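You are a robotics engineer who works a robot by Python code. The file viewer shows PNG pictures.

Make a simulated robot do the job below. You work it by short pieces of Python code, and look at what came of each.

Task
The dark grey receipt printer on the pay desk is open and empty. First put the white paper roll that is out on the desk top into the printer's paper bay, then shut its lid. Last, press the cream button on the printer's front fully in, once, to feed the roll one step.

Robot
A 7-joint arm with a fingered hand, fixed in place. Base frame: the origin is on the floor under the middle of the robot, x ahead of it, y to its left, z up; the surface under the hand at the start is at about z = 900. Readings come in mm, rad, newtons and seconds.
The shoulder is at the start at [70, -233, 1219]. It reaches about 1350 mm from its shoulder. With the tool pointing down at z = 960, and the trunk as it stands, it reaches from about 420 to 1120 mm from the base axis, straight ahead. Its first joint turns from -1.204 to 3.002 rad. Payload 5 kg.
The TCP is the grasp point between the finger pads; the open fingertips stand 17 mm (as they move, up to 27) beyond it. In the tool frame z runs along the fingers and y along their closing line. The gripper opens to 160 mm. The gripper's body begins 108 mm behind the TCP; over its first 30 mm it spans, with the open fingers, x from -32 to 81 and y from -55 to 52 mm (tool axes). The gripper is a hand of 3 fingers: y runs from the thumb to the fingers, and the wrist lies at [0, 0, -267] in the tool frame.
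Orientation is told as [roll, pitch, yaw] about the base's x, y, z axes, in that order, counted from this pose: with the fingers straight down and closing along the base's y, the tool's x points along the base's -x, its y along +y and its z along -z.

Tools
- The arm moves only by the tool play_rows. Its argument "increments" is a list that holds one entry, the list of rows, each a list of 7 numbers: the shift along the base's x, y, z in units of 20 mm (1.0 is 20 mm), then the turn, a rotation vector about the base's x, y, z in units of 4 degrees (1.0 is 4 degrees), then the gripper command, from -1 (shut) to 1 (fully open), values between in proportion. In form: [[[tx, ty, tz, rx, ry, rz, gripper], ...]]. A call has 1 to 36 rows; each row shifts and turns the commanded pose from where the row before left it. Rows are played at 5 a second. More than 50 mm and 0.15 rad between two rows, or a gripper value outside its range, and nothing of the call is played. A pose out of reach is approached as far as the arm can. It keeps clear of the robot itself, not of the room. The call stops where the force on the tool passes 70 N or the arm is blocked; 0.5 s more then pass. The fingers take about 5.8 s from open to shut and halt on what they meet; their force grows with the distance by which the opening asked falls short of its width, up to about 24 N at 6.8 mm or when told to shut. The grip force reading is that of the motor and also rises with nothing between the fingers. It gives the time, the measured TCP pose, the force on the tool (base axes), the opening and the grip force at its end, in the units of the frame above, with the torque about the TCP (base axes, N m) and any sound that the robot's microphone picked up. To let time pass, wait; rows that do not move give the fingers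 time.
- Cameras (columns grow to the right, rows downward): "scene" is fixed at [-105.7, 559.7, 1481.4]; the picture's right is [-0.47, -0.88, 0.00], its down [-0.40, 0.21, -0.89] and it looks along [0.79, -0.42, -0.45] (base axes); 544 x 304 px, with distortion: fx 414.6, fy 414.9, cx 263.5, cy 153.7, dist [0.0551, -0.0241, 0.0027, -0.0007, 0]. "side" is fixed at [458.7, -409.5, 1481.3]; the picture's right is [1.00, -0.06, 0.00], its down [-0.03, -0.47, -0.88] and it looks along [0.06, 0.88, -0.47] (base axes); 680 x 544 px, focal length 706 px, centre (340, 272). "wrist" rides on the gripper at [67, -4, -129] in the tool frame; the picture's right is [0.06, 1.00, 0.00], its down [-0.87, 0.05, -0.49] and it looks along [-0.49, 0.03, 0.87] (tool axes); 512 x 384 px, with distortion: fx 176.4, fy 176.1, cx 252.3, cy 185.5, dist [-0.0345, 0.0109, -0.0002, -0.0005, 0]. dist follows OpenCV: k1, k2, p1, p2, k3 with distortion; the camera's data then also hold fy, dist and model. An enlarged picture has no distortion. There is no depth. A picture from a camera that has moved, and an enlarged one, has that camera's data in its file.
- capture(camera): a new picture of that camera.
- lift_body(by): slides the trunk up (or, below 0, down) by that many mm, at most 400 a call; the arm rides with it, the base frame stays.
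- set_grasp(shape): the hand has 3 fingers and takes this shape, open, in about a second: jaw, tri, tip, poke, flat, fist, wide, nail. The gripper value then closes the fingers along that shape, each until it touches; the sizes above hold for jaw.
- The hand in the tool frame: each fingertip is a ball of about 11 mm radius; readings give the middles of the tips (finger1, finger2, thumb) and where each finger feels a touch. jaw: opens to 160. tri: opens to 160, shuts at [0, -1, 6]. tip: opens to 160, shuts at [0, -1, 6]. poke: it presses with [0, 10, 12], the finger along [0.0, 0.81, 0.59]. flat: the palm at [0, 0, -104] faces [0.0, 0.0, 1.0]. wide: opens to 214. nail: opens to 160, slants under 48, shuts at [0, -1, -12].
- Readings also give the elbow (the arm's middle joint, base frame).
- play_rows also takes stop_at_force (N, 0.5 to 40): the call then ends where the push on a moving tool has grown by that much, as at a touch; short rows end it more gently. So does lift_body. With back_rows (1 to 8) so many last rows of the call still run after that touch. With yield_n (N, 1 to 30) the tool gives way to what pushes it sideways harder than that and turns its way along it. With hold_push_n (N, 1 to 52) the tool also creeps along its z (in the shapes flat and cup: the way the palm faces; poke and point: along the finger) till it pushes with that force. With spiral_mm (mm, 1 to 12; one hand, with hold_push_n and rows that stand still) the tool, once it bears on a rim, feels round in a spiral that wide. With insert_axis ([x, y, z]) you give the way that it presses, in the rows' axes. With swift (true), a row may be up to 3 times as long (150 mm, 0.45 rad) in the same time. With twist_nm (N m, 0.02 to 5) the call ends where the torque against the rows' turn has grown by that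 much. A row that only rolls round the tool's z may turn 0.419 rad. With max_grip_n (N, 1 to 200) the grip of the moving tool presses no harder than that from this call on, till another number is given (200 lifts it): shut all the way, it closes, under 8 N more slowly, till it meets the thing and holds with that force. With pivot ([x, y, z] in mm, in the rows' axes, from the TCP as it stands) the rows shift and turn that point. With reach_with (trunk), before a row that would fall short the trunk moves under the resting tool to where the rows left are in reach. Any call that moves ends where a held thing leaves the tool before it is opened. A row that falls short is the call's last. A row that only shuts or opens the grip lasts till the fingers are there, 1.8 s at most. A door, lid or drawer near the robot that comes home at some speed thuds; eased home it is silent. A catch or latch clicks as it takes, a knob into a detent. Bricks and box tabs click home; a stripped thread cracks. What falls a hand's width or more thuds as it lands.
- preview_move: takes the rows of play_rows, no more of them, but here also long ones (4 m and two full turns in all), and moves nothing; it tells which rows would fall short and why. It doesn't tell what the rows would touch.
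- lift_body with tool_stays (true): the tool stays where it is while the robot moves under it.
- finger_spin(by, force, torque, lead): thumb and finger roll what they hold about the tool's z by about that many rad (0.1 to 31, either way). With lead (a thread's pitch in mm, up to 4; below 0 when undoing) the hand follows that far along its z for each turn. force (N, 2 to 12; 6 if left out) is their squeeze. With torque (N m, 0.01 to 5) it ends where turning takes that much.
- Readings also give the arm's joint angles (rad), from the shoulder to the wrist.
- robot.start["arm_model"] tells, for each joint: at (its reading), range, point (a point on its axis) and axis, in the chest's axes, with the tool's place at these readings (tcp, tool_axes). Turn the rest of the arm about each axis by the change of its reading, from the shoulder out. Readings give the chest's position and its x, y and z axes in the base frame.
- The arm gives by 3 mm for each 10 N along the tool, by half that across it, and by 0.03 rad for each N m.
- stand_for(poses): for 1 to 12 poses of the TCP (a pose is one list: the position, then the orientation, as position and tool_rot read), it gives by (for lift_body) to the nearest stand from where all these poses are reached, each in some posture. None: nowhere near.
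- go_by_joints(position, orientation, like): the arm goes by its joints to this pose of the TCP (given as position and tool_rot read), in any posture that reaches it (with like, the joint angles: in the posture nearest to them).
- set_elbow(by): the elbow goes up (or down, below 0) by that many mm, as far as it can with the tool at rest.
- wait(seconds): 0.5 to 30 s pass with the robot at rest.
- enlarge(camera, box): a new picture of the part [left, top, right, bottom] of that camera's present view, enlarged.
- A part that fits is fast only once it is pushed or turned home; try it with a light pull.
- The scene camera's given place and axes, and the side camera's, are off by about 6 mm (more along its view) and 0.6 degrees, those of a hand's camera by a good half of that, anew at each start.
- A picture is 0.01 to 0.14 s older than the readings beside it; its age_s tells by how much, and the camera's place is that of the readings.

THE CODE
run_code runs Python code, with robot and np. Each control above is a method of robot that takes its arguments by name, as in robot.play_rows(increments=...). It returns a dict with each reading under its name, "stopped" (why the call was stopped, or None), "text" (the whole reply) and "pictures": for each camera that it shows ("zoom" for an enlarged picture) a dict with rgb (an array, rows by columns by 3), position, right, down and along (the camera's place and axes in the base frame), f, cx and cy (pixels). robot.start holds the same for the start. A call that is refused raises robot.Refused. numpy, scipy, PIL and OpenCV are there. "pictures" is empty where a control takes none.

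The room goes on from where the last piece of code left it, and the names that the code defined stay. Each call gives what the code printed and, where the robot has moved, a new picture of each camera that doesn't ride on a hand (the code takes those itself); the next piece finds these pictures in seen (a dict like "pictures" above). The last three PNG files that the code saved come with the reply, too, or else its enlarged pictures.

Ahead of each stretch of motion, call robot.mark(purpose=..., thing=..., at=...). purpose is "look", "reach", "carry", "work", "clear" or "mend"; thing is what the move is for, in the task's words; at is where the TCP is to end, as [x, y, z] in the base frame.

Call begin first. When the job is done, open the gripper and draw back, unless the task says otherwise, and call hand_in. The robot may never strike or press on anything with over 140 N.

Request:
begin()

```text
The code runs in /workdir/runs/start0.
clock: 0.0
position: [565.5, 402.9, 1247.3]
tool_rot: [0.001, -0.001, 0.002]
contact_force: [-0.7, -1.0, 0.6]
torque: [0.0, -0.01, -0.02]
opening: 159.9
grip_force: 0.0
shape: jaw
fingertips: [[15.5, 90.1, 7.3], [-15.4, 90.4, 7.0], [-0.5, -91.6, 5.4]]
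joint angles: [2.358, -0.318, -1.67, 1.267, -1.461, 0.813, 1.592]
elbow: [442.0, -21.8, 1583.7]
trunk travel left (down, up): [-609.0, 331.0]
chest position: [5.8, -0.7, 1218.2]
chest axes: [[1.0, 0.0004, -0.0038], [-0.0004, 1.0, -0.0004], [0.0038, 0.0004, 1.0]]
at 0 s; pictures: scene, side
```

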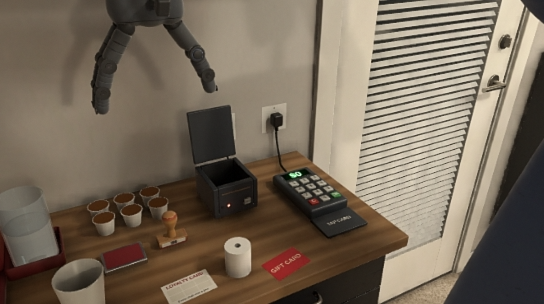

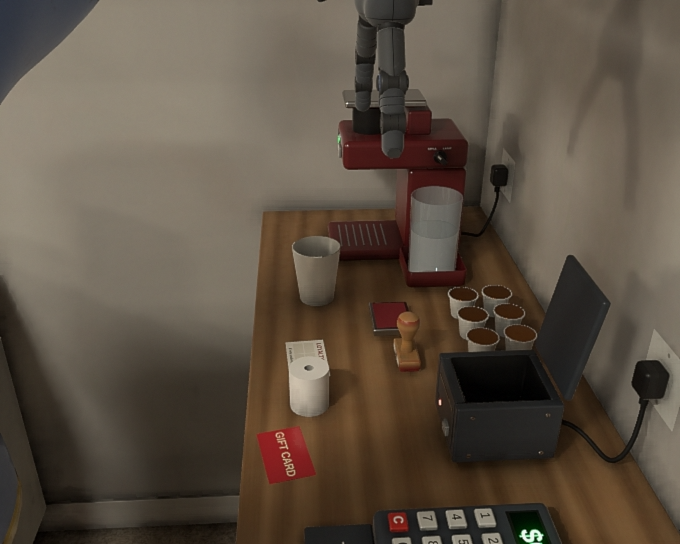

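```python
from PIL import Image
import cv2
print(robot.start.keys())
print(robot.start['arm_model'])
def sv(p,name,scale=1):
    im=Image.fromarray(p['rgb'].astype(np.uint8))
    if scale!=1: im=im.resize((im.width*scale,im.height*scale),Image.LANCZOS)
    im.save(name)
z1=robot.enlarge(camera='scene',box=[170,95,290,225])['pictures']['zoom']
z2=robot.enlarge(camera='side',box=[420,245,630,475])['pictures']['zoom']
w=robot.capture(camera='wrist')['pictures']['wrist']
sv(z1,'z1.png');sv(z2,'z2.png');sv(w,'w.png',2)
for p in (z1,z2,w): print({k:(v if k!='rgb' else v.shape) for k,v in p.items()})
```

```text
dict_keys(['stopped', 'text', 'clock', 'position', 'tool_rot', 'contact_force', 'torque', 'opening', 'grip_force', 'shape', 'fingertips', 'joint angles', 'elbow', 'trunk travel left (down, up)', 'chest position', 'chest axes', 'pictures', 'arm_model'])
{'at': [2.35759, -0.31713, -1.67011, 1.26763, -1.46032, 0.81332, 1.59226], 'range': [[-1.15192, 2.96706], [-0.40143, 2.56563], [-2.56563, 2.56563], [0.03491, 2.51327], [-1.46608, 1.46608], [-2.00713, 2.00713], [-3.00197, 3.00197]], 'point': [[65.4, -145.8, 0.7], [65.4, -233.7, 0.7], [178.0, -181.2, 114.5], [435.2, -23.1, 369.1], [485.7, 399.7, 364.8], [554.6, 401.3, 300.5], [555.0, 401.3, 245.5]], 'axis': [[0.0, -1.0, -0.0004], [0.7107, 0.0003, -0.7035], [0.6684, 0.3116, 0.6754], [-0.729, 0.094, 0.6781], [0.682, 0.0151, 0.7312], [-0.0223, 0.9998, 0.0001], [0.0067, 0.0003, -1.0]], 'slides': [False, False, False, False, False, False, False], 'tcp': [556.4, 401.4, 33.8], 'tool_axes': [[-1.0, -0.0008, -0.0067], [-0.0008, 1.0, 0.0003], [0.0067, 0.0003, -1.0]]}
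{'position': array([-105.7,  559.7, 1481.4]), 'right': array([-0.4707, -0.8823,  0.    ]), 'down': array([-0.3993,  0.213 , -0.8917]), 'along': array([ 0.7868, -0.4197, -0.4525]), 'f': 981.8, 'cx': 350.9, 'cy': 138.9, 'age_s': 0.024, 'rgb': (307, 544, 3)}
{'position': array([ 458.7, -409.5, 1481.3]), 'right': array([ 0.9979, -0.0647,  0.    ]), 'down': array([-0.0303, -0.4676, -0.8834]), 'along': array([ 0.0571,  0.8815, -0.4686]), 'f': 1670.9, 'cx': -97.6, 'cy': 63.9, 'age_s': 0.024, 'rgb': (544, 680, 3)}
{'position': array([ 498.2,  398.2, 1375.7]), 'right': array([-6.38e-02,  9.98e-01, -1.00e-04]), 'down': array([0.8698, 0.0557, 0.4903]), 'along': array([ 0.4893,  0.0312, -0.8715]), 'f': 176.4, 'cx': 252.3, 'cy': 185.5, 'fy': 176.1, 'dist': array([-0.0345,  0.0109, -0.0002, -0.0005,  0.    ]), 'model': 'radial', 'age_s': 0.051, 'rgb': (384, 512, 3)}
at 0 s; pictures: z1.png, z2.png, w.png
```

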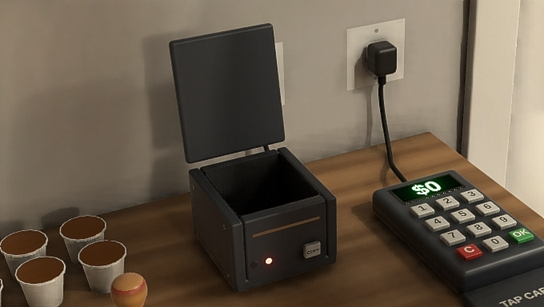

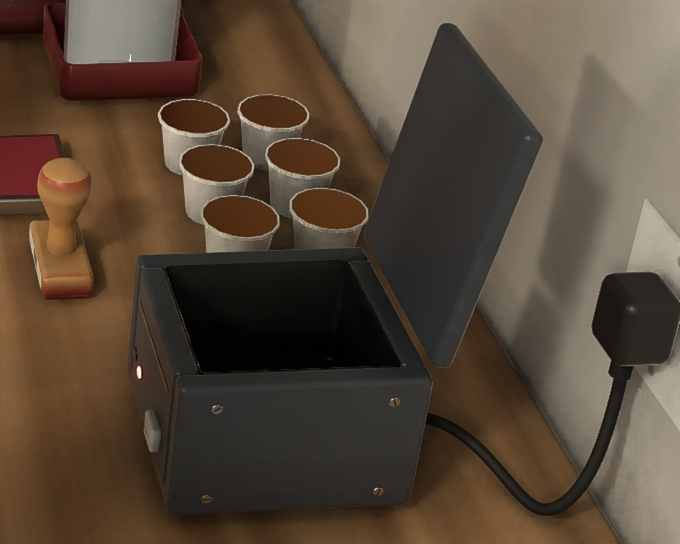

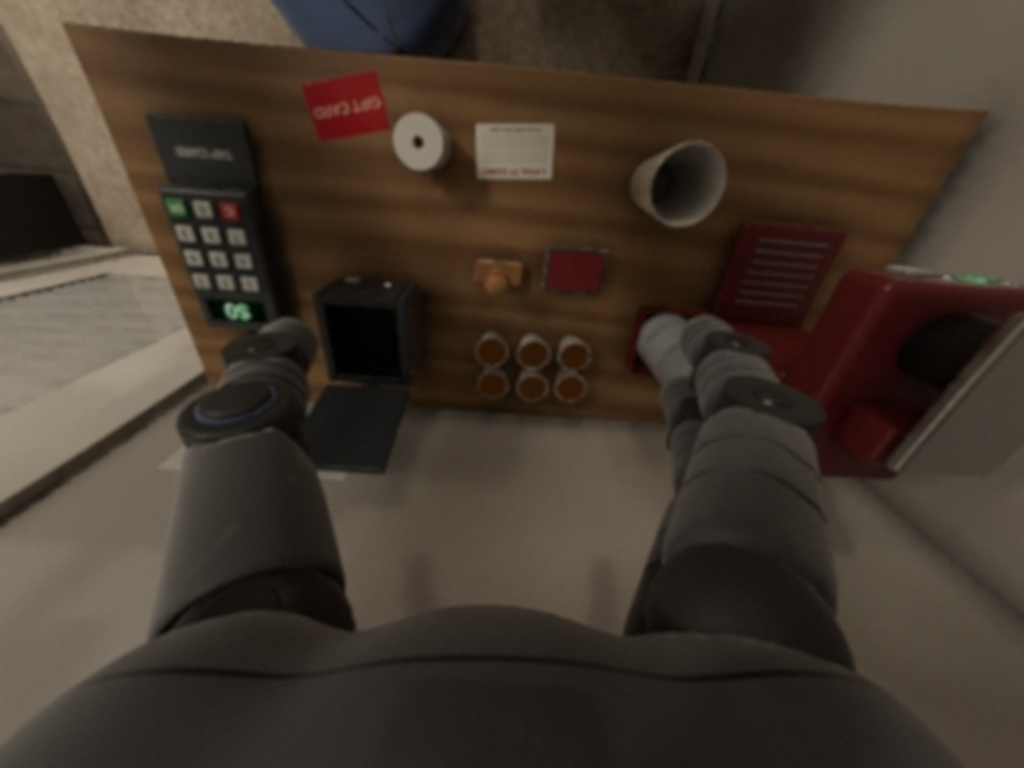

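```python
def enl(cam,box):
    return robot.enlarge(camera=cam,box=box)['pictures']['zoom']
def ray(p,u,v):
    if 'dist' in p and p.get('dist') is not None:
        K=np.array([[p['f'],0,p['cx']],[0,p.get('fy',p['f']),p['cy']],[0,0,1]])
        x,y=cv2.undistortPoints(np.array([[[u,v]]],float),K,np.array(p['dist'],float))[0,0]
    else:
        x=(u-p['cx'])/p['f']; y=(v-p['cy'])/p['f']
    d=np.array(p['along'])+x*np.array(p['right'])+y*np.array(p['down'])
    return np.array(p['position'],float),d/np.linalg.norm(d)
def onz(p,u,v,z):
    o,d=ray(p,u,v); return o+d*(z-o[2])/d[2]
def tri(*obs):
    A=np.zeros((3,3));b=np.zeros(3);rs=[]
    for p,u,v in obs:
        o,d=ray(p,u,v);M=np.eye(3)-np.outer(d,d);A+=M;b+=M@o;rs.append((o,M))
    X=np.linalg.solve(A,b)
    return X.round(1),[round(float(np.linalg.norm(M@(X-o))),1) for o,M in rs]
def proj(p,X):
    d=np.array(X,float)-p['position']
    x=d@p['right']/(d@p['along']);y=d@p['down']/(d@p['along'])
    if p.get('dist') is not None:
        k1,k2,p1,p2,k3=p['dist'];r2=x*x+y*y;s=1+k1*r2+k2*r2*r2+k3*r2**3
        x,y=x*s+2*p1*x*y+p2*(r2+2*x*x),y*s+p1*(r2+2*y*y)+2*p2*x*y
    return np.array([p['cx']+p['f']*x,p['cy']+p.get('fy',p['f'])*y])
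def svg(p,name,scale=2,gamma=1.0):
    a=(255*(p['rgb']/255.)**gamma).astype(np.uint8)
    im=Image.fromarray(a); im=im.resize((int(im.width*scale),int(im.height*scale)),Image.LANCZOS); im.save(name)
sP=enl('scene',[180,150,290,220]); svg(sP,'a.png',2,0.6)
dP=enl('side',[425,340,585,468]); svg(dP,'b.png',1.5,0.5)
wP=enl('wrist',[135,125,235,200]); svg(wP,'c.png',2,0.5)
for p in (sP,dP,wP): print({k:(v if k!='rgb' else v.shape) for k,v in p.items()})
```

```text
{'position': array([-105.7,  559.7, 1481.4]), 'right': array([-0.4707, -0.8823,  0.    ]), 'down': array([-0.3993,  0.213 , -0.8917]), 'along': array([ 0.7868, -0.4197, -0.4525]), 'f': 1824.6, 'cx': 396.9, 'cy': 16.5, 'age_s': 0.024, 'rgb': (307, 544, 3)}
{'position': array([ 458.7, -409.5, 1481.3]), 'right': array([ 0.9979, -0.0647,  0.    ]), 'down': array([-0.0303, -0.4676, -0.8834]), 'along': array([ 0.0571,  0.8815, -0.4686]), 'f': 3002.4, 'cx': -361.2, 'cy': -289.0, 'age_s': 0.024, 'rgb': (544, 680, 3)}
{'position': array([ 498.2,  398.2, 1375.7]), 'right': array([-6.38e-02,  9.98e-01, -1.00e-04]), 'down': array([0.8698, 0.0557, 0.4903]), 'along': array([ 0.4893,  0.0312, -0.8715]), 'f': 887.1, 'cx': 599.1, 'cy': 309.6, 'age_s': 0.051, 'rgb': (384, 512, 3)}
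at 0 s; pictures: a.png, b.png, c.png
```

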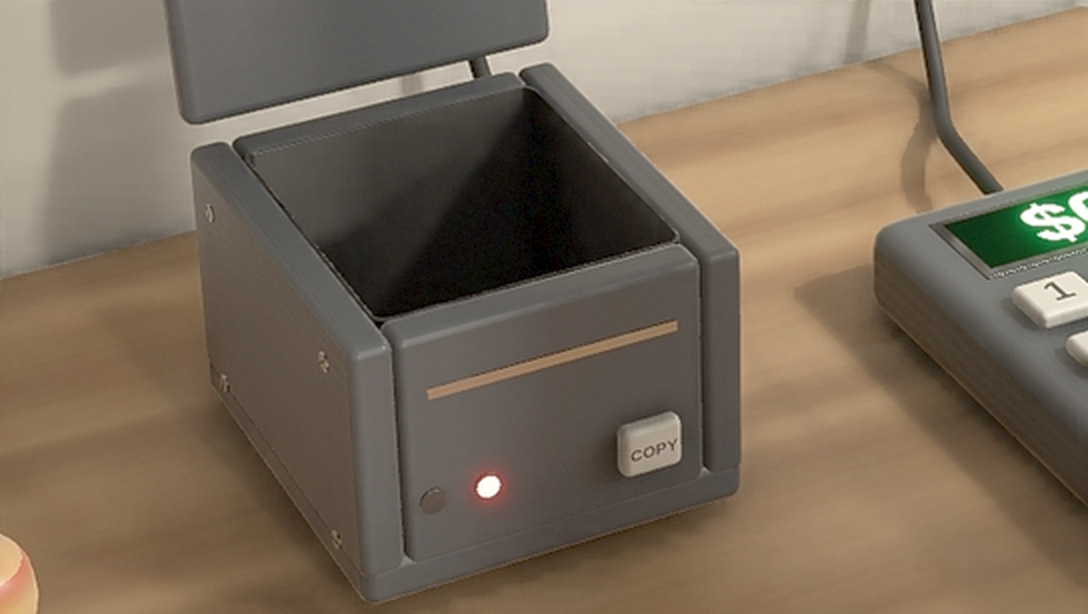

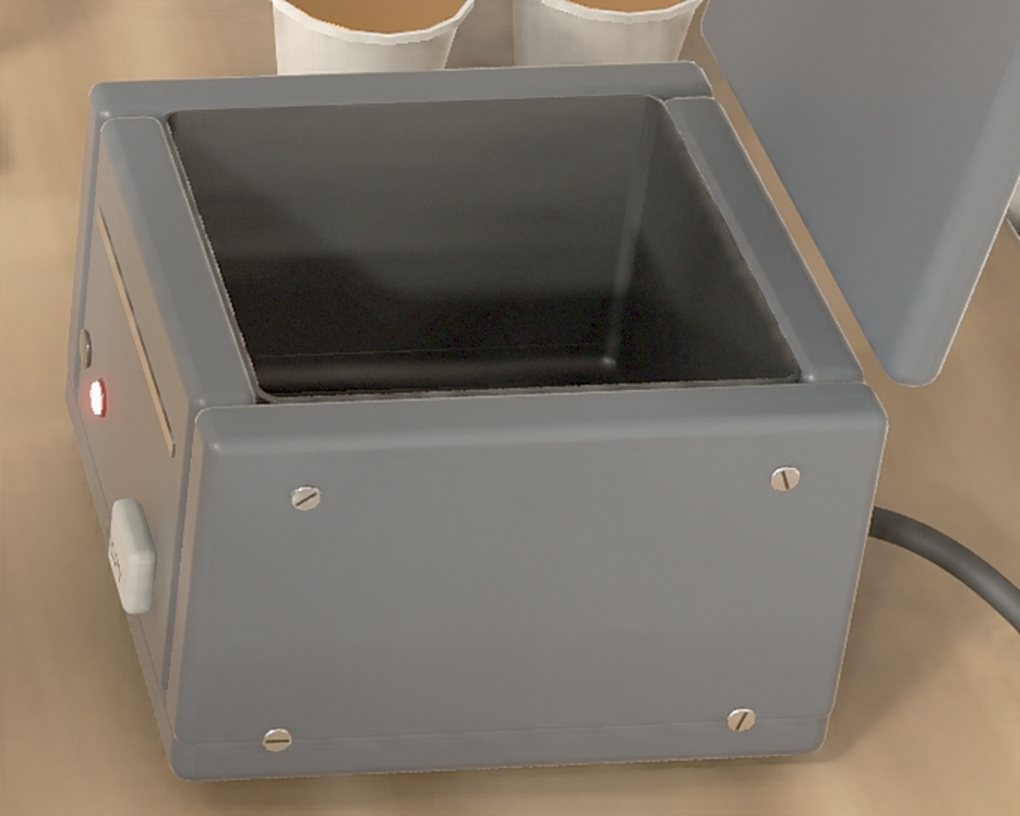

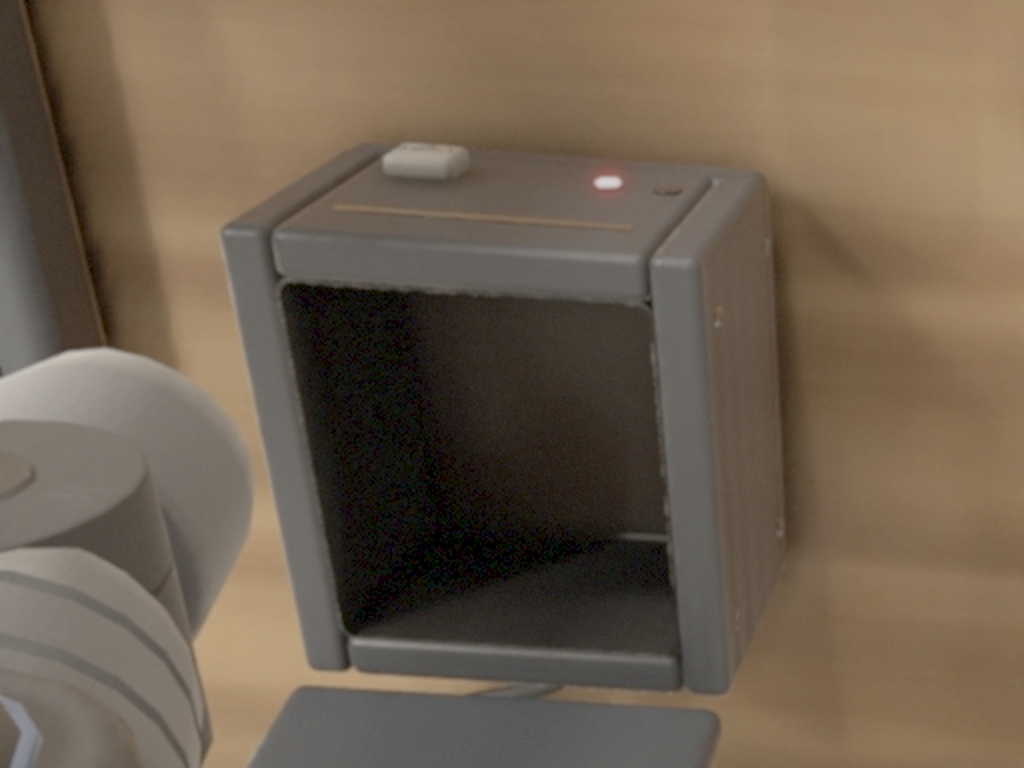

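```python
def S(u,v): return (sP,u/2-.25,v/2-.25)
def D(u,v): return (dP,u/1.5-.17,v/1.5-.17)
def W(u,v): return (wP,u/2-.25,v/2-.25)
pts={
'led':(S(488,486),D(97,398),W(608,183)),
'led2':(S(432,499),D(85,348),W(668,190)),
'inFL':(S(379,325),D(163,113),W(652,303)),
'inFR':(S(684,240),D(261,402),W(279,281)),
'inBL':(S(243,154),D(661,94),W(678,655)),
'inBR':(S(525,84),D(806,381),W(347,636)),
'stripL':(S(427,394),D(100,215),W(632,229)),
'stripR':(S(678,326),D(172,451),W(334,208)),
'btn':(S(654,444),D(118,556),W(424,147)),
}
for k,v in pts.items(): print(k,tri(*v),tri(v[0],v[1])[0],tri(v[2],v[1])[0])
sR=enl('scene',[200,228,280,288]); svg(sR,'a.png',2,1)
dR=enl('side',[260,345,360,425]); svg(dR,'b.png',1.5,1)
wR=enl('wrist',[180,45,244,93]); svg(wR,'c.png',2,1)
```

```text
led (array([625.4, 259.6, 947.2]), [3.6, 4.0, 2.7]) [624.3 257.6 948.5] [625.3 261.1 943. ]
led2 (array([626. , 274.6, 947.6]), [3.6, 4.2, 2.4]) [625.  272.8 948.7] [625.9 275.8 943.4]
inFL (array([638.2, 282.2, 995.7]), [3.5, 3.2, 2.5]) [637.5 280.1 996.7] [638.3 283.8 991.8]
inFR (array([638.4, 197.3, 995.1]), [5.4, 3.9, 4.5]) [637.1 193.8 997.6] [638.8 199.9 989.9]
inBL (array([731.9, 281.6, 997.2]), [5.4, 3.6, 3.1]) [733.1 280.1 998.2] [732.1 282.3 992.4]
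inBR (array([732.7, 197.9, 995.9]), [6.9, 4.4, 4.3]) [733.2 195.2 998. ] [733.  199.1 989.7]
stripL (array([626.5, 274.4, 978.9]), [3.8, 4.0, 2.4]) [625.7 272.4 980. ] [626.4 275.7 974.8]
stripR (array([626. , 205.2, 978.5]), [4.7, 3.8, 4.0]) [624.7 202.1 980.7] [626.2 207.5 973.7]
btn (array([620.2, 214.9, 947.7]), [5.0, 4.0, 3.8]) [619.5 211.8 949.7] [620.2 216.9 942.1]
at 0 s; pictures: a.png, b.png, c.png
```

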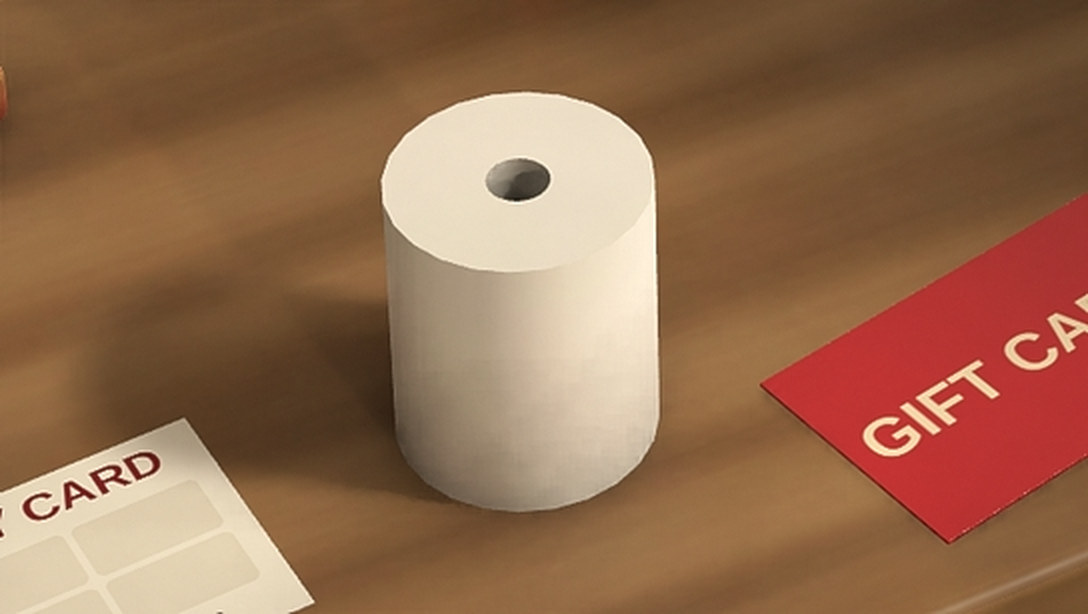

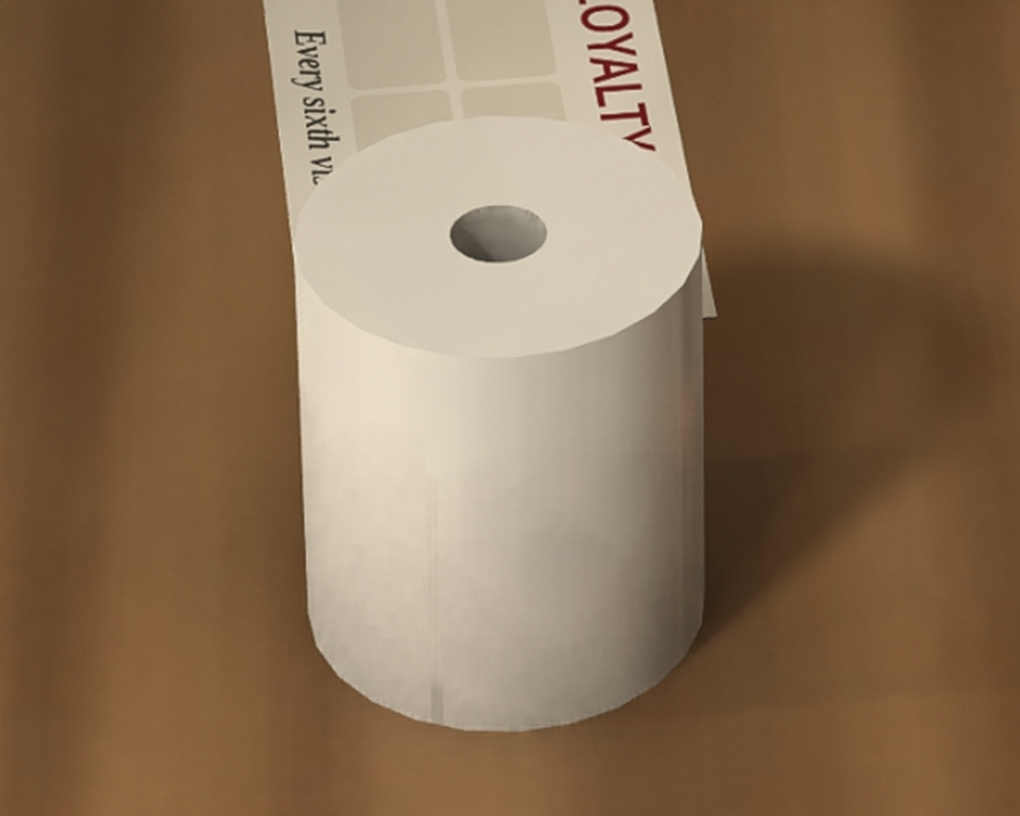

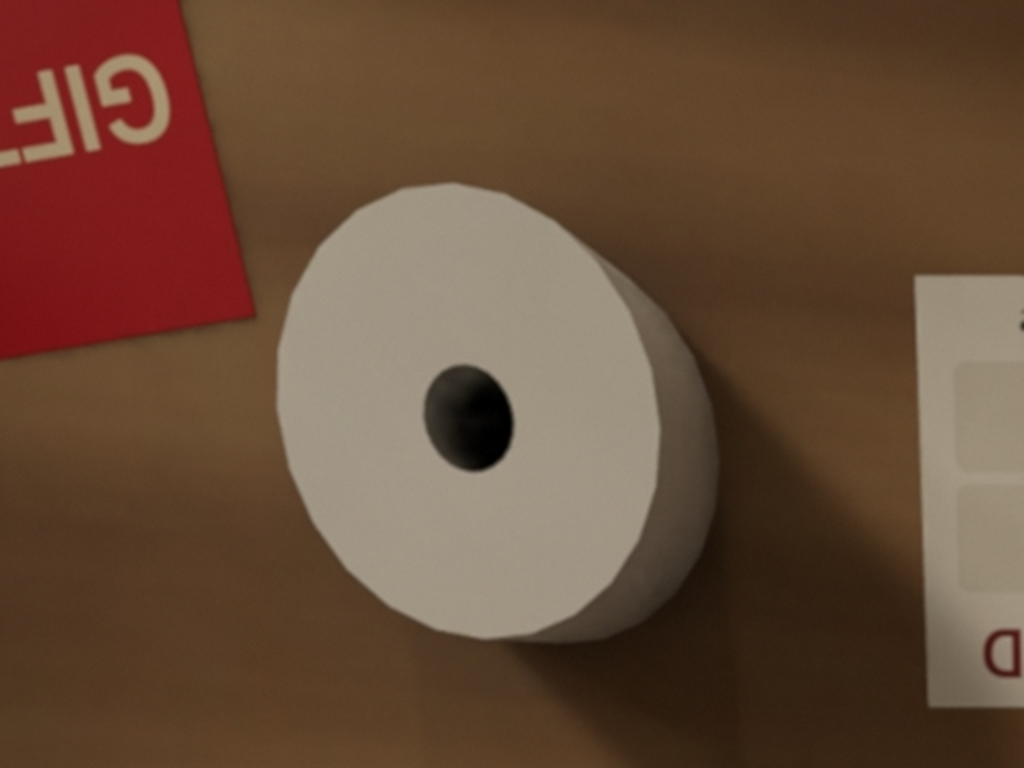

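```python
from scipy.spatial.transform import Rotation as Rot
R0=np.diag([-1.,1,-1])
def Rof(rpy): return Rot.from_euler('xyz',rpy).as_matrix()@R0
def rpyof(R): return Rot.from_matrix(R@R0.T).as_euler('xyz')
st=robot.start
Rs=Rof(st['tool_rot']); tips=[np.array(st['position'])+Rs@np.array(t) for t in st['fingertips']]
print(tips)
sH=enl('scene',[80,40,230,125]); dH=enl('side',[330,80,440,168]); sL=enl('scene',[160,98,280,172])
from PIL import ImageDraw
def over(p,name,X,scale=2,gamma=0.6,r=None):
    a=(255*(p['rgb']/255.)**gamma).astype(np.uint8)
    im=Image.fromarray(a); im=im.resize((int(im.width*scale),int(im.height*scale)),Image.LANCZOS)
    dr=ImageDraw.Draw(im)
    for x in X:
        u,v=(proj(p,x)+.5)*scale-.5
        rr=2 if r is None else r*p['f']*scale/((np.array(x)-p['position'])@p['along'])
        dr.ellipse([u-rr,v-rr,u+rr,v+rr],outline=(0,255,0))
        if r: print(name,round(u),round(v),round(rr,1))
    im.save(name)
over(sH,'a.png',tips,2,r=11); over(dH,'b.png',tips,1.5,r=11); svg(sL,'c.png',2,.6)
print(tri((sR,518/2,179/2),(dR,498/1.5,233/1.5),(wR,469/2,418/2)))
```

```text
[array([ 549.82703424,  492.97608919, 1240.07460724]), array([ 580.72605729,  493.33758777, 1240.40580694]), array([ 566.18867932,  311.30663997, 1241.80890546])]
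a.png 174 542 50.6
a.png 149 497 48.8
a.png 930 386 44.6
b.png 326 263 78.9
b.png 546 256 78.7
b.png 620 662 95.6
(array([470.8, 309.5, 966.7]), [1.9, 4.3, 4.4])
at 0 s; pictures: a.png, b.png, c.png
```

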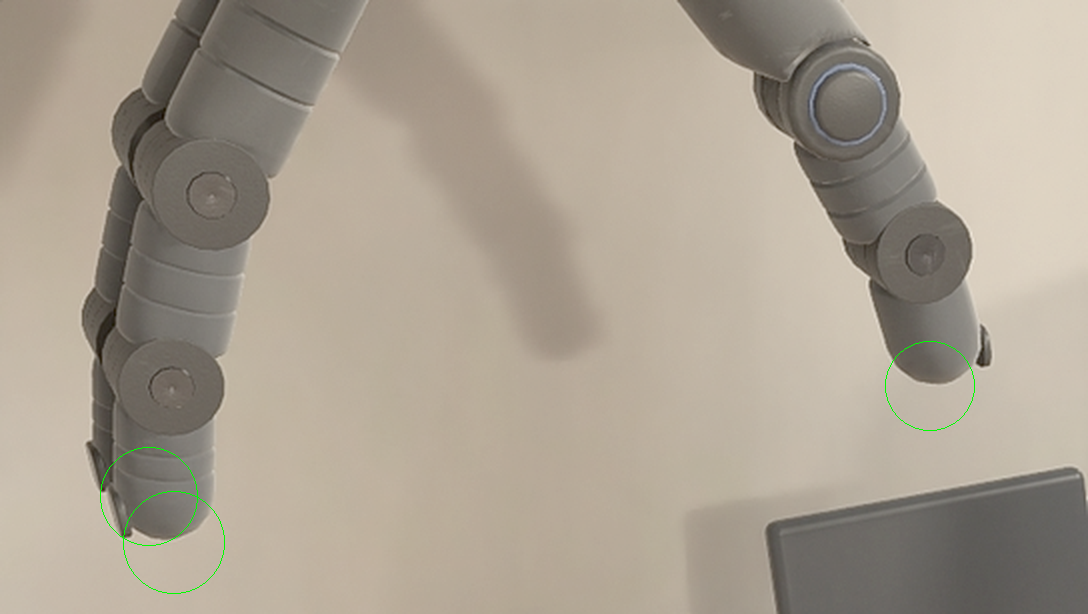

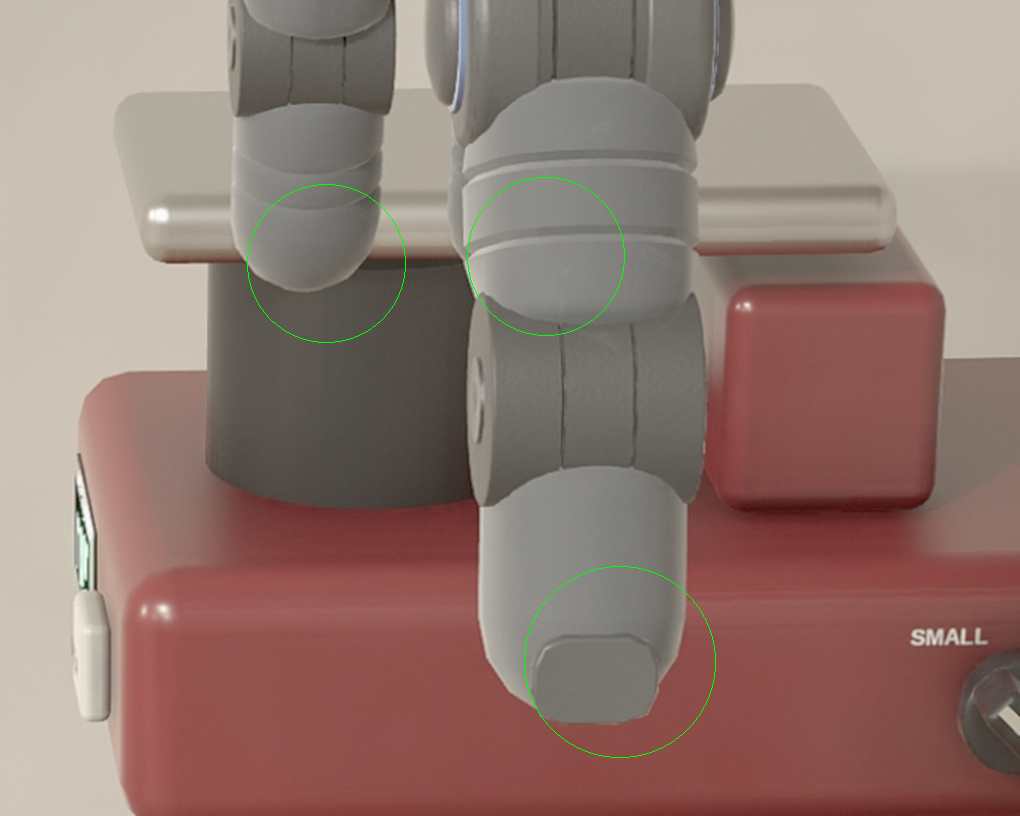

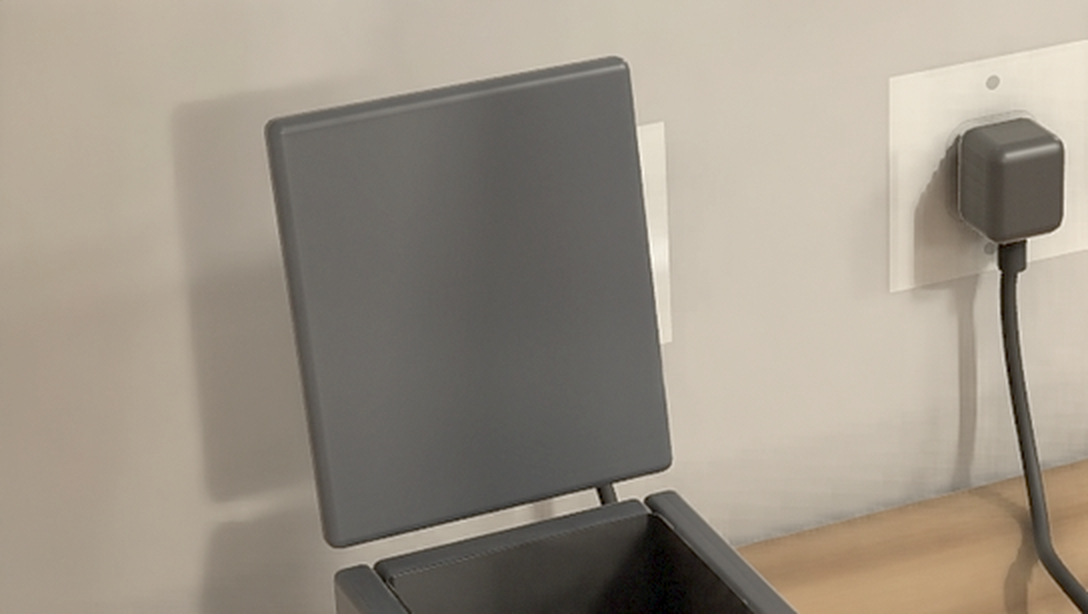

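```python
from scipy.optimize import least_squares
for p in (z1,sP,sR,sH,sL): p['cam']='scene'
for p in (z2,dP,dR,dH): p['cam']='side'
for p in (w,wP,wR): p['cam']='wrist'
def O(p,u,v,s): return (p,(u+.5)/s-.5,(v+.5)/s-.5)
pts['hole']=(O(sR,518,179,2),O(dR,498,233,1.5),O(wR,469,418,2))
pts['gift']=(O(sR,760,384,2),O(wR,255,317,2))
pts['loy1']=(O(sR,185,418,2),O(wR,928,707,2),O(dR,717,316,1.5))
pts['loy2']=(O(sR,314,602,2),O(wR,915,276,2))
pts.pop('btn')
known=[(tips[0],O(sH,165,489,2)),(tips[2],O(sH,931,336,2)),(tips[0],O(dH,306,217,1.5)),(tips[2],O(dH,583,620,1.5))]
cams=['scene','side','wrist']
corr={c:np.zeros(6) for c in cams}
def C(p,cr=None):
    c=(cr or corr)[p['cam']]
    B=np.array([p['right'],p['down'],p['along']]).T
    B2=B@Rot.from_rotvec(c[3:]).as_matrix()
    q=dict(p);q['position']=p['position']+B@c[:3];q['right'],q['down'],q['along']=B2.T
    return q
def BA():
    global corr
    names=list(pts)
    x0=np.concatenate([np.zeros(18)]+[tri(*pts[n])[0] for n in names])
    def res(x):
        cr={c:x[6*i:6*i+6] for i,c in enumerate(cams)};r=[]
        for c in cams:
            k=.55 if c=='wrist' else 1
            r+=list(cr[c][:3]/(np.array([3.5,3.5,6])*k))+list(cr[c][3:]/(np.radians(.4)*k))
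        def e(X,o,s):
            q=C(o[0],cr);return list((proj(q,X)-o[1:])/q['f']*((X-q['position'])@q['along'])/s)
        for i,n in enumerate(names):
            for o in pts[n]: r+=e(x[18+3*i:21+3*i],o,1.0 if n.startswith('in') else .4)
        for X,o in known: r+=e(X,o,.8)
        return np.array(r)
    s=least_squares(res,x0,x_scale='jac')
    corr={c:s.x[6*i:6*i+6] for i,c in enumerate(cams)}
    print('cost',s.cost,len(s.fun)-len(s.x))
    for c in cams: print(c,corr[c][:3].round(1),np.degrees(corr[c][3:]).round(2))
    P={n:s.x[18+3*i:21+3*i] for i,n in enumerate(names)}
    for n in names: print(n,P[n].round(1))
    return P
P=BA()
def T(*obs): return tri(*[(C(o[0]),o[1],o[2]) for o in obs])
def onp(o,ax,val):
    oo,d=ray(C(o[0]),o[1],o[2]); return (oo+d*(val-oo[ax])/d[ax]).round(1)
print('btn',T(S(654,444),D(118,556),W(424,147)))
print('floor corner',T(D(607,362),W(668,540)),onp(D(607,362),1,P['inBL'][1]-1), onp(D(400,375),1,P['inBL'][1]-1))
print('lid TL',T(O(sL,272,125,2),O(z2,447,27,1)))
print('lid TR',T(O(sL,622,62,2),O(z2,535,137,1)))
print('lid BR',T(O(sL,668,466,2),O(z2,440,362,1)))
print('lid BL',T(O(sL,332,542,2),O(z2,368,238,1)))
print('socket',T(O(sL,889,77,2),O(z2,645,199,1)))
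zt=P['hole'][2]
print(onp(O(dR,295,240,1.5),2,zt),onp(O(dR,702,228,1.5),2,zt),onp(O(dR,500,357,1.5),2,zt))
yf=onp(O(dR,500,357,1.5),2,zt)[1]; print(onp(O(dR,505,731,1.5),1,yf))
```

```text
cost 12.04811886887837 40
scene [-3.1  3.7  8.6] [-0.55  0.12 -0.04]
side [ 2.4  1.  -4.1] [-0.39  0.11 -0.23]
wrist [ 1.6  0.4 -7. ] [ 0.03  0.14 -0.15]
led [628.9 258.7 934.9]
led2 [629.6 273.8 935.1]
inFL [642.  281.5 983.8]
inFR [642.1 195.3 984.1]
inBL [738.1 280.9 985. ]
inBR [738.5 195.8 984.3]
stripL [630.  273.5 967. ]
stripR [629.4 203.4 967.2]
hole [470.7 309.5 956.3]
gift [457.1 266.6 899.6]
loy1 [500.6 367.  899.4]
loy2 [445.5 363.5 899.3]
btn (array([623.5, 213.2, 935.8]), [0.9, 0.6, 1.1])
floor corner (array([730.4, 265.4, 933.5]), [0.3, 0.3]) [735.9 279.9 921.7] [694.5 279.9 920.4]
lid TL (array([ 773.6,  291.4, 1114.1]), [0.5, 0.5])
lid TR (array([ 773.8,  185.1, 1114.5]), [0.2, 0.2])
lid BR (array([751.1, 185.3, 992.8]), [1.1, 1.1])
lid BL (array([751.6, 291.2, 991.8]), [0.7, 0.7])
socket (array([ 774.8,  106.4, 1113.9]), [19.8, 19.8])
[445.8 309.4 956.3] [495.7 308.9 956.3] [470.2 284.3 956.3]
[469.9 284.3 899.1]
at 0 s; pictures: none, as the robot has not moved
```

```python
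print('desk back edge',onp(O(sP,620,122,2),2,900),onp(O(sP,1080,5,2),2,900),onp(O(sP,5,278,2),2,900),onp(O(z2,620,540,1),2,900))
print('stamp',T(O(z1,129,286,1),O(z2,64,180,1)))
print('cup near',T(O(z1,102,253,1),O(z2,240,215,1)),T(O(z1,83,227,1),O(z2,329,208,1)))
print('terminal', onp(O(z1,374,195,1),2,930),onp(O(z1,458,275,1),2,925))
def slerp(Ra,Rb,t): return Rot.from_rotvec(t*Rot.from_matrix(Rb@Ra.T).as_rotvec()).as_matrix()@Ra
def rows_from(poses,p0,Rc):
    rows=[]
    for p,R,g in poses:
        rows.append([*((np.array(p)-p0)/20),*(np.degrees(Rot.from_matrix(R@Rc.T).as_rotvec())/4),g]);p0=np.array(p,float);Rc=R
    return [[float(x) for x in r] for r in rows]
def G(op): return float(np.clip(op/80-1,-1,1))
def RY(yaw,tilt=0): # tilt>0: fingers point toward +x
    return Rot.from_euler('y',-tilt,degrees=True).as_matrix()@Rot.from_euler('z',yaw,degrees=True).as_matrix()@R0
p0=np.array(st['position'])
for s in (-1,1):
    poses=[([471,309,1030],RY(s*50),0),([471,309,952],RY(s*50),0),([500,300,1060],RY(s*50),0),([690,238,1060],RY(s*50),0),([690,238,975],RY(s*50),0),([690,238,1150],RY(s*70),0),([775,238,1150],RY(s*90),0),([772,238,1100],RY(s*90),0),([690,238,1085],RY(s*90,30),0),([640,238,1015],RY(s*90,60),0),([590,238,1015],RY(s*90,60),0),([600,238,936],RY(s*90,40),0)]
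    print(s,robot.preview_move(increments=[rows_from(poses,p0,Rs)])['text'])
```

```text
desk back edge [846.3 116.8 900. ] [847.2 -60.4 900. ] [845.5 323.3 900. ] [847.  162.2 900. ]
stamp (array([609.7, 398.5, 964.7]), [0.5, 0.5])
cup near (array([715. , 396.9, 936.6]), [0.3, 0.3]) (array([769.7, 401.1, 936.8]), [0.2, 0.2])
terminal [696.  104.6 930. ] [534.9 102.8 925. ]
-1 would fall short: row 9, 10, 11, 12 (row 9: joint 5, 7 at its end (1 is at the shoulder); short by 66.0 mm and 0.401 rad; another posture of the arm reaches the last pose; with reach_with the robot looks for a place from which the rows are in reach)
fingertips at the last pose, as now bent (base frame): [[672.0, 252.0, 989.0], [672.0, 222.0, 989.0], [532.0, 237.0, 874.0]]
1 would fall short: row 10, 11, 12 (row 10: the arm would meet the robot's body; short by 31.0 mm and 0.192 rad; another posture of the arm reaches the last pose; with reach_with the robot looks for a place from which the rows are in reach)
fingertips at the last pose, as now bent (base frame): [[535.0, 222.0, 873.0], [535.0, 252.0, 873.0], [673.0, 237.0, 992.0]]
at 0 s; pictures: scene, side
```

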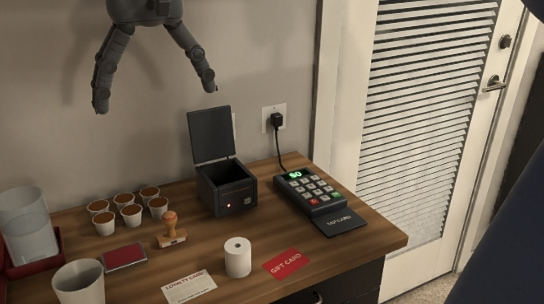

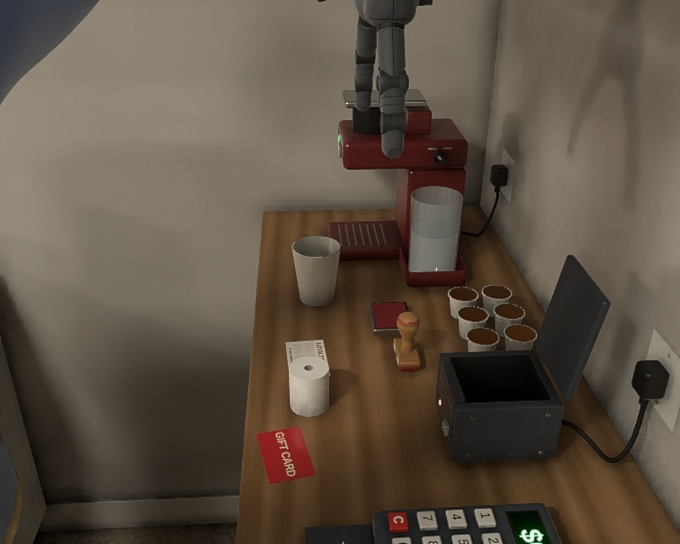

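```python
AM=st['arm_model'];qa=np.array(AM['at']);rng=np.array(AM['range']);AP=np.array(AM['point']);AX=np.array(AM['axis'])
chest=np.array(st['chest position']);CA=np.array(st['chest axes']).T
def FK(q,dz=0):
    R=np.eye(3);t=np.zeros(3);J=[]
    for i in range(7):
        J.append(CA@(R@AP[i]+t)+chest+[0,0,dz])
        Ri=Rot.from_rotvec(AX[i]/np.linalg.norm(AX[i])*(q[i]-qa[i])).as_matrix()
        t=R@(AP[i]-Ri@AP[i])+t;R=R@Ri
    return CA@(R@np.array(AM['tcp'])+t)+chest+[0,0,dz],CA@R@np.array(AM['tool_axes']).T,np.array(J)
def IK(p,R,q0,dz=0,wm=0.0):
    mid=rng.mean(1);hw=(rng[:,1]-rng[:,0])/2
    def f(q):
        a,b,_=FK(q,dz)
        return np.r_[(a-p),300*Rot.from_matrix(b@R.T).as_rotvec(),1.0*(q-q0),2*((q-mid)/hw)**5]
    s=least_squares(f,np.clip(q0,rng[:,0]+1e-3,rng[:,1]-1e-3),bounds=(rng[:,0],rng[:,1]))
    return s.x,np.linalg.norm(s.fun[:6])
print(FK(qa)[0])
def trace(poses,q,dz=0):
    for p,R,g in poses:
        q,e=IK(np.array(p,float),R,q,dz);J=FK(q,dz)[2]
        print(np.round(p),q.round(2),round(e,1),'el',J[3].round(),'wr',J[5].round())
    return q
for s in (-1,1):
    poses=[([471,309,1030],RY(s*50),0),([471,309,952],RY(s*50),0),([690,238,1060],RY(s*50),0),([690,238,975],RY(s*50),0),([690,238,1150],RY(s*70),0),([772,238,1100],RY(s*90),0),([690,238,1085],RY(s*90,30),0),([640,238,1015],RY(s*90,45),0),([640,238,1015],RY(s*90,60),0),([600,238,936],RY(s*90,40),0)]
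    print(s);trace(poses,qa)
```

```text
[ 562.16788  400.93608 1249.72512]
-1
[ 471  309 1030] [ 2.12 -0.16 -1.69  1.87 -1.2   0.46  2.96] 0.0 el [ 540. -106. 1503.] wr [ 471.  309. 1297.]
[471 309 952] [ 2.01 -0.19 -1.75  1.88 -1.19  0.33  2.97] 0.0 el [ 566.  -91. 1446.] wr [ 471.  309. 1219.]
[ 690  238 1060] [ 2.18 -0.07 -1.95  1.57 -1.15  0.61  2.52] 0.0 el [ 537. -162. 1526.] wr [ 690.  238. 1327.]
[690 238 975] [ 2.06 -0.07 -1.96  1.59 -1.13  0.48  2.55] 0.0 el [ 571. -161. 1468.] wr [ 690.  238. 1242.]
[ 690  238 1150] [ 2.28 -0.07 -1.92  1.51 -1.21  0.73  2.8 ] 0.0 el [ 503. -161. 1572.] wr [ 690.  238. 1417.]
[ 772  238 1100] [ 2.16 -0.12 -1.97  1.31 -1.27  0.68  2.98] 0.0 el [ 541. -135. 1513.] wr [ 772.  238. 1367.]
[ 690  238 1085] [ 1.98  0.02 -1.62  1.67 -1.47  0.01  3.  ] 91.3 el [ 587. -207. 1442.] wr [ 634.  224. 1339.]
[ 640  238 1015] [ 1.65  0.15 -1.47  1.99 -1.47 -0.57  3.  ] 143.3 el [ 630. -284. 1267.] wr [ 557.  152. 1208.]
[ 640  238 1015] [ 1.39  0.2  -1.44  2.14 -1.47 -1.19  3.  ] 149.2 el [ 621. -307. 1124.] wr [ 496.  120. 1104.]
[600 238 936] [ 1.45  0.17 -1.46  2.04 -1.47 -0.7   3.  ] 148.6 el [ 627. -295. 1156.] wr [ 532.  139. 1120.]
1
[ 471  309 1030] [ 2.21 -0.17 -1.77  1.88 -1.06  0.51  1.25] 0.0 el [ 513. -101. 1541.] wr [ 471.  309. 1297.]
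[471 309 952] [ 2.1  -0.21 -1.82  1.89 -1.06  0.38  1.26] 0.0 el [ 544.  -83. 1484.] wr [ 471.  309. 1219.]
[ 690  238 1060] [ 2.21 -0.08 -1.99  1.58 -1.09  0.63  0.8 ] 0.0 el [ 527. -157. 1539.] wr [ 690.  238. 1327.]
[690 238 975] [ 2.09 -0.08 -2.    1.6  -1.08  0.5   0.82] 0.0 el [ 563. -155. 1481.] wr [ 690.  238. 1242.]
[ 690  238 1150] [ 2.34 -0.08 -2.    1.52 -1.1   0.79  0.41] 0.0 el [ 483. -153. 1594.] wr [ 690.  238. 1417.]
[ 772  238 1100] [ 2.24 -0.14 -2.1   1.34 -1.1   0.78 -0.08] 0.0 el [ 517. -122. 1544.] wr [ 772.  238. 1367.]
[ 690  238 1085] [ 2.34 -0.1  -1.96  1.86 -1.11  0.12  0.37] 0.0 el [ 482. -141. 1593.] wr [ 557.  238. 1316.]
[ 640  238 1015] [ 2.32 -0.27 -1.99  2.05 -1.22 -0.22  0.72] 0.0 el [ 473.  -52. 1569.] wr [ 451.  238. 1204.]
[ 640  238 1015] [ 2.27 -0.4  -2.02  2.09 -1.47 -0.43  0.97] 0.3 el [ 467.   17. 1531.] wr [ 409.  238. 1149.]
[600 238 936] [ 2.19 -0.31 -2.    2.07 -1.25 -0.26  0.78] 0.0 el [ 509.  -32. 1509.] wr [ 429.  238. 1140.]
at 0 s; pictures: none, as the robot has not moved
```

```python
from scipy.interpolate import CubicSpline, PchipInterpolator
cur={'p':p0.copy(),'R':Rs.copy(),'g':1.0}
last=st
def show(r):
    for k in ('stopped','clock','position','tool_rot','contact_force','torque','opening','grip_force','fingertips','joint angles'): print(k,r.get(k),end='; ')
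    print()
    ex=[k for k in r if k not in st]; 
    if ex: print({k:r[k] for k in ex})
def play(poses,**kw):
    global last
    r=robot.play_rows(increments=[rows_from(poses,cur['p'],cur['R'])],**kw)
    if r['stopped']:
        cur['p']=np.array(r['position'],float);cur['R']=Rof(r['tool_rot'])
    else:
        cur['p']=np.array(poses[-1][0],float);cur['R']=poses[-1][1]
    cur['g']=poses[-1][2];last=r;print(r['text']);return r
def ease(t): return t*t*(3-2*t)
def bez(ctrl,t):
    c=[np.array(x,float) for x in ctrl]
    while len(c)>1: c=[(1-t)*a+t*b for a,b in zip(c[:-1],c[1:])]
    return c[0]
def path(ctrl,R1,g,n):
    return [(bez([cur['p']]+ctrl,ease(i/n)),slerp(cur['R'],R1,ease(i/n)),g) for i in range(1,n+1)]
def prev(poses): print(robot.preview_move(increments=[rows_from(poses,cur['p'],cur['R'])])['text'])
def tipsof(r): return [np.array(r['position'])+Rof(r['tool_rot'])@np.array(t) for t in r['fingertips']]
def enl(cam,box):
    p=robot.enlarge(camera=cam,box=box)['pictures']['zoom'];p['cam']=cam;return p
def cap(cam):
    p=robot.capture(camera=cam)['pictures'][cam];p['cam']=cam;return p
Rg=RY(52)
gp=np.array([470.7,309.5,995])-Rg@np.array([0,1.3,0])
poses=path([gp+[0,0,110],gp],Rg,G(74),16)
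robot.mark(purpose='reach',thing='white paper roll',at=[float(gp[0]),float(gp[1]),956.0])
r=play(poses)
print(tipsof(r))
w2=cap('wrist');svg(w2,'a.png',2,.7)
s2=enl('scene',[170,190,310,290]);d2=enl('side',[240,290,390,430])
over(C(s2),'b.png',tipsof(r),2,r=11);over(C(d2),'c.png',tipsof(r),1.5,r=11)
```

```text
clock: 4.2
position: [470.2, 308.5, 995.7]
tool_rot: [0.0, 0.0, 0.901]
contact_force: [0.4, -0.4, -0.2]
torque: [0.02, 0.0, 0.01]
opening: 73.7
grip_force: 0.1
shape: jaw
fingertips: [[14.8, 47.1, 5.6], [-14.4, 46.9, 5.8], [-0.6, -48.8, 4.9]]
joint angles: [2.222, -0.197, -1.827, 1.901, -0.986, 0.475, 1.257]
elbow: [507.7, -86.4, 1540.4]
joints allow a turn about the tool's z of: [1.745, -1.92]
trunk travel left (down, up): [-609.0, 331.0]
chest position: [4.5, -0.0, 1218.8]
chest axes: [[1.0, 0.0, -0.0038], [0.0, 1.0, 0.0002], [0.0038, -0.0002, 1.0]]
[array([424.08781349, 326.13848788, 990.1       ]), array([442.37273197, 348.90560795, 989.9       ]), array([508.82916444, 278.67404394, 990.8       ])]
b.png 541 362 38.8
b.png 442 350 38.5
b.png 563 157 34.7
c.png 252 286 51.4
c.png 338 227 50.2
c.png 661 399 53.7
at 4 s; pictures: scene, side, a.png, b.png, c.png
```

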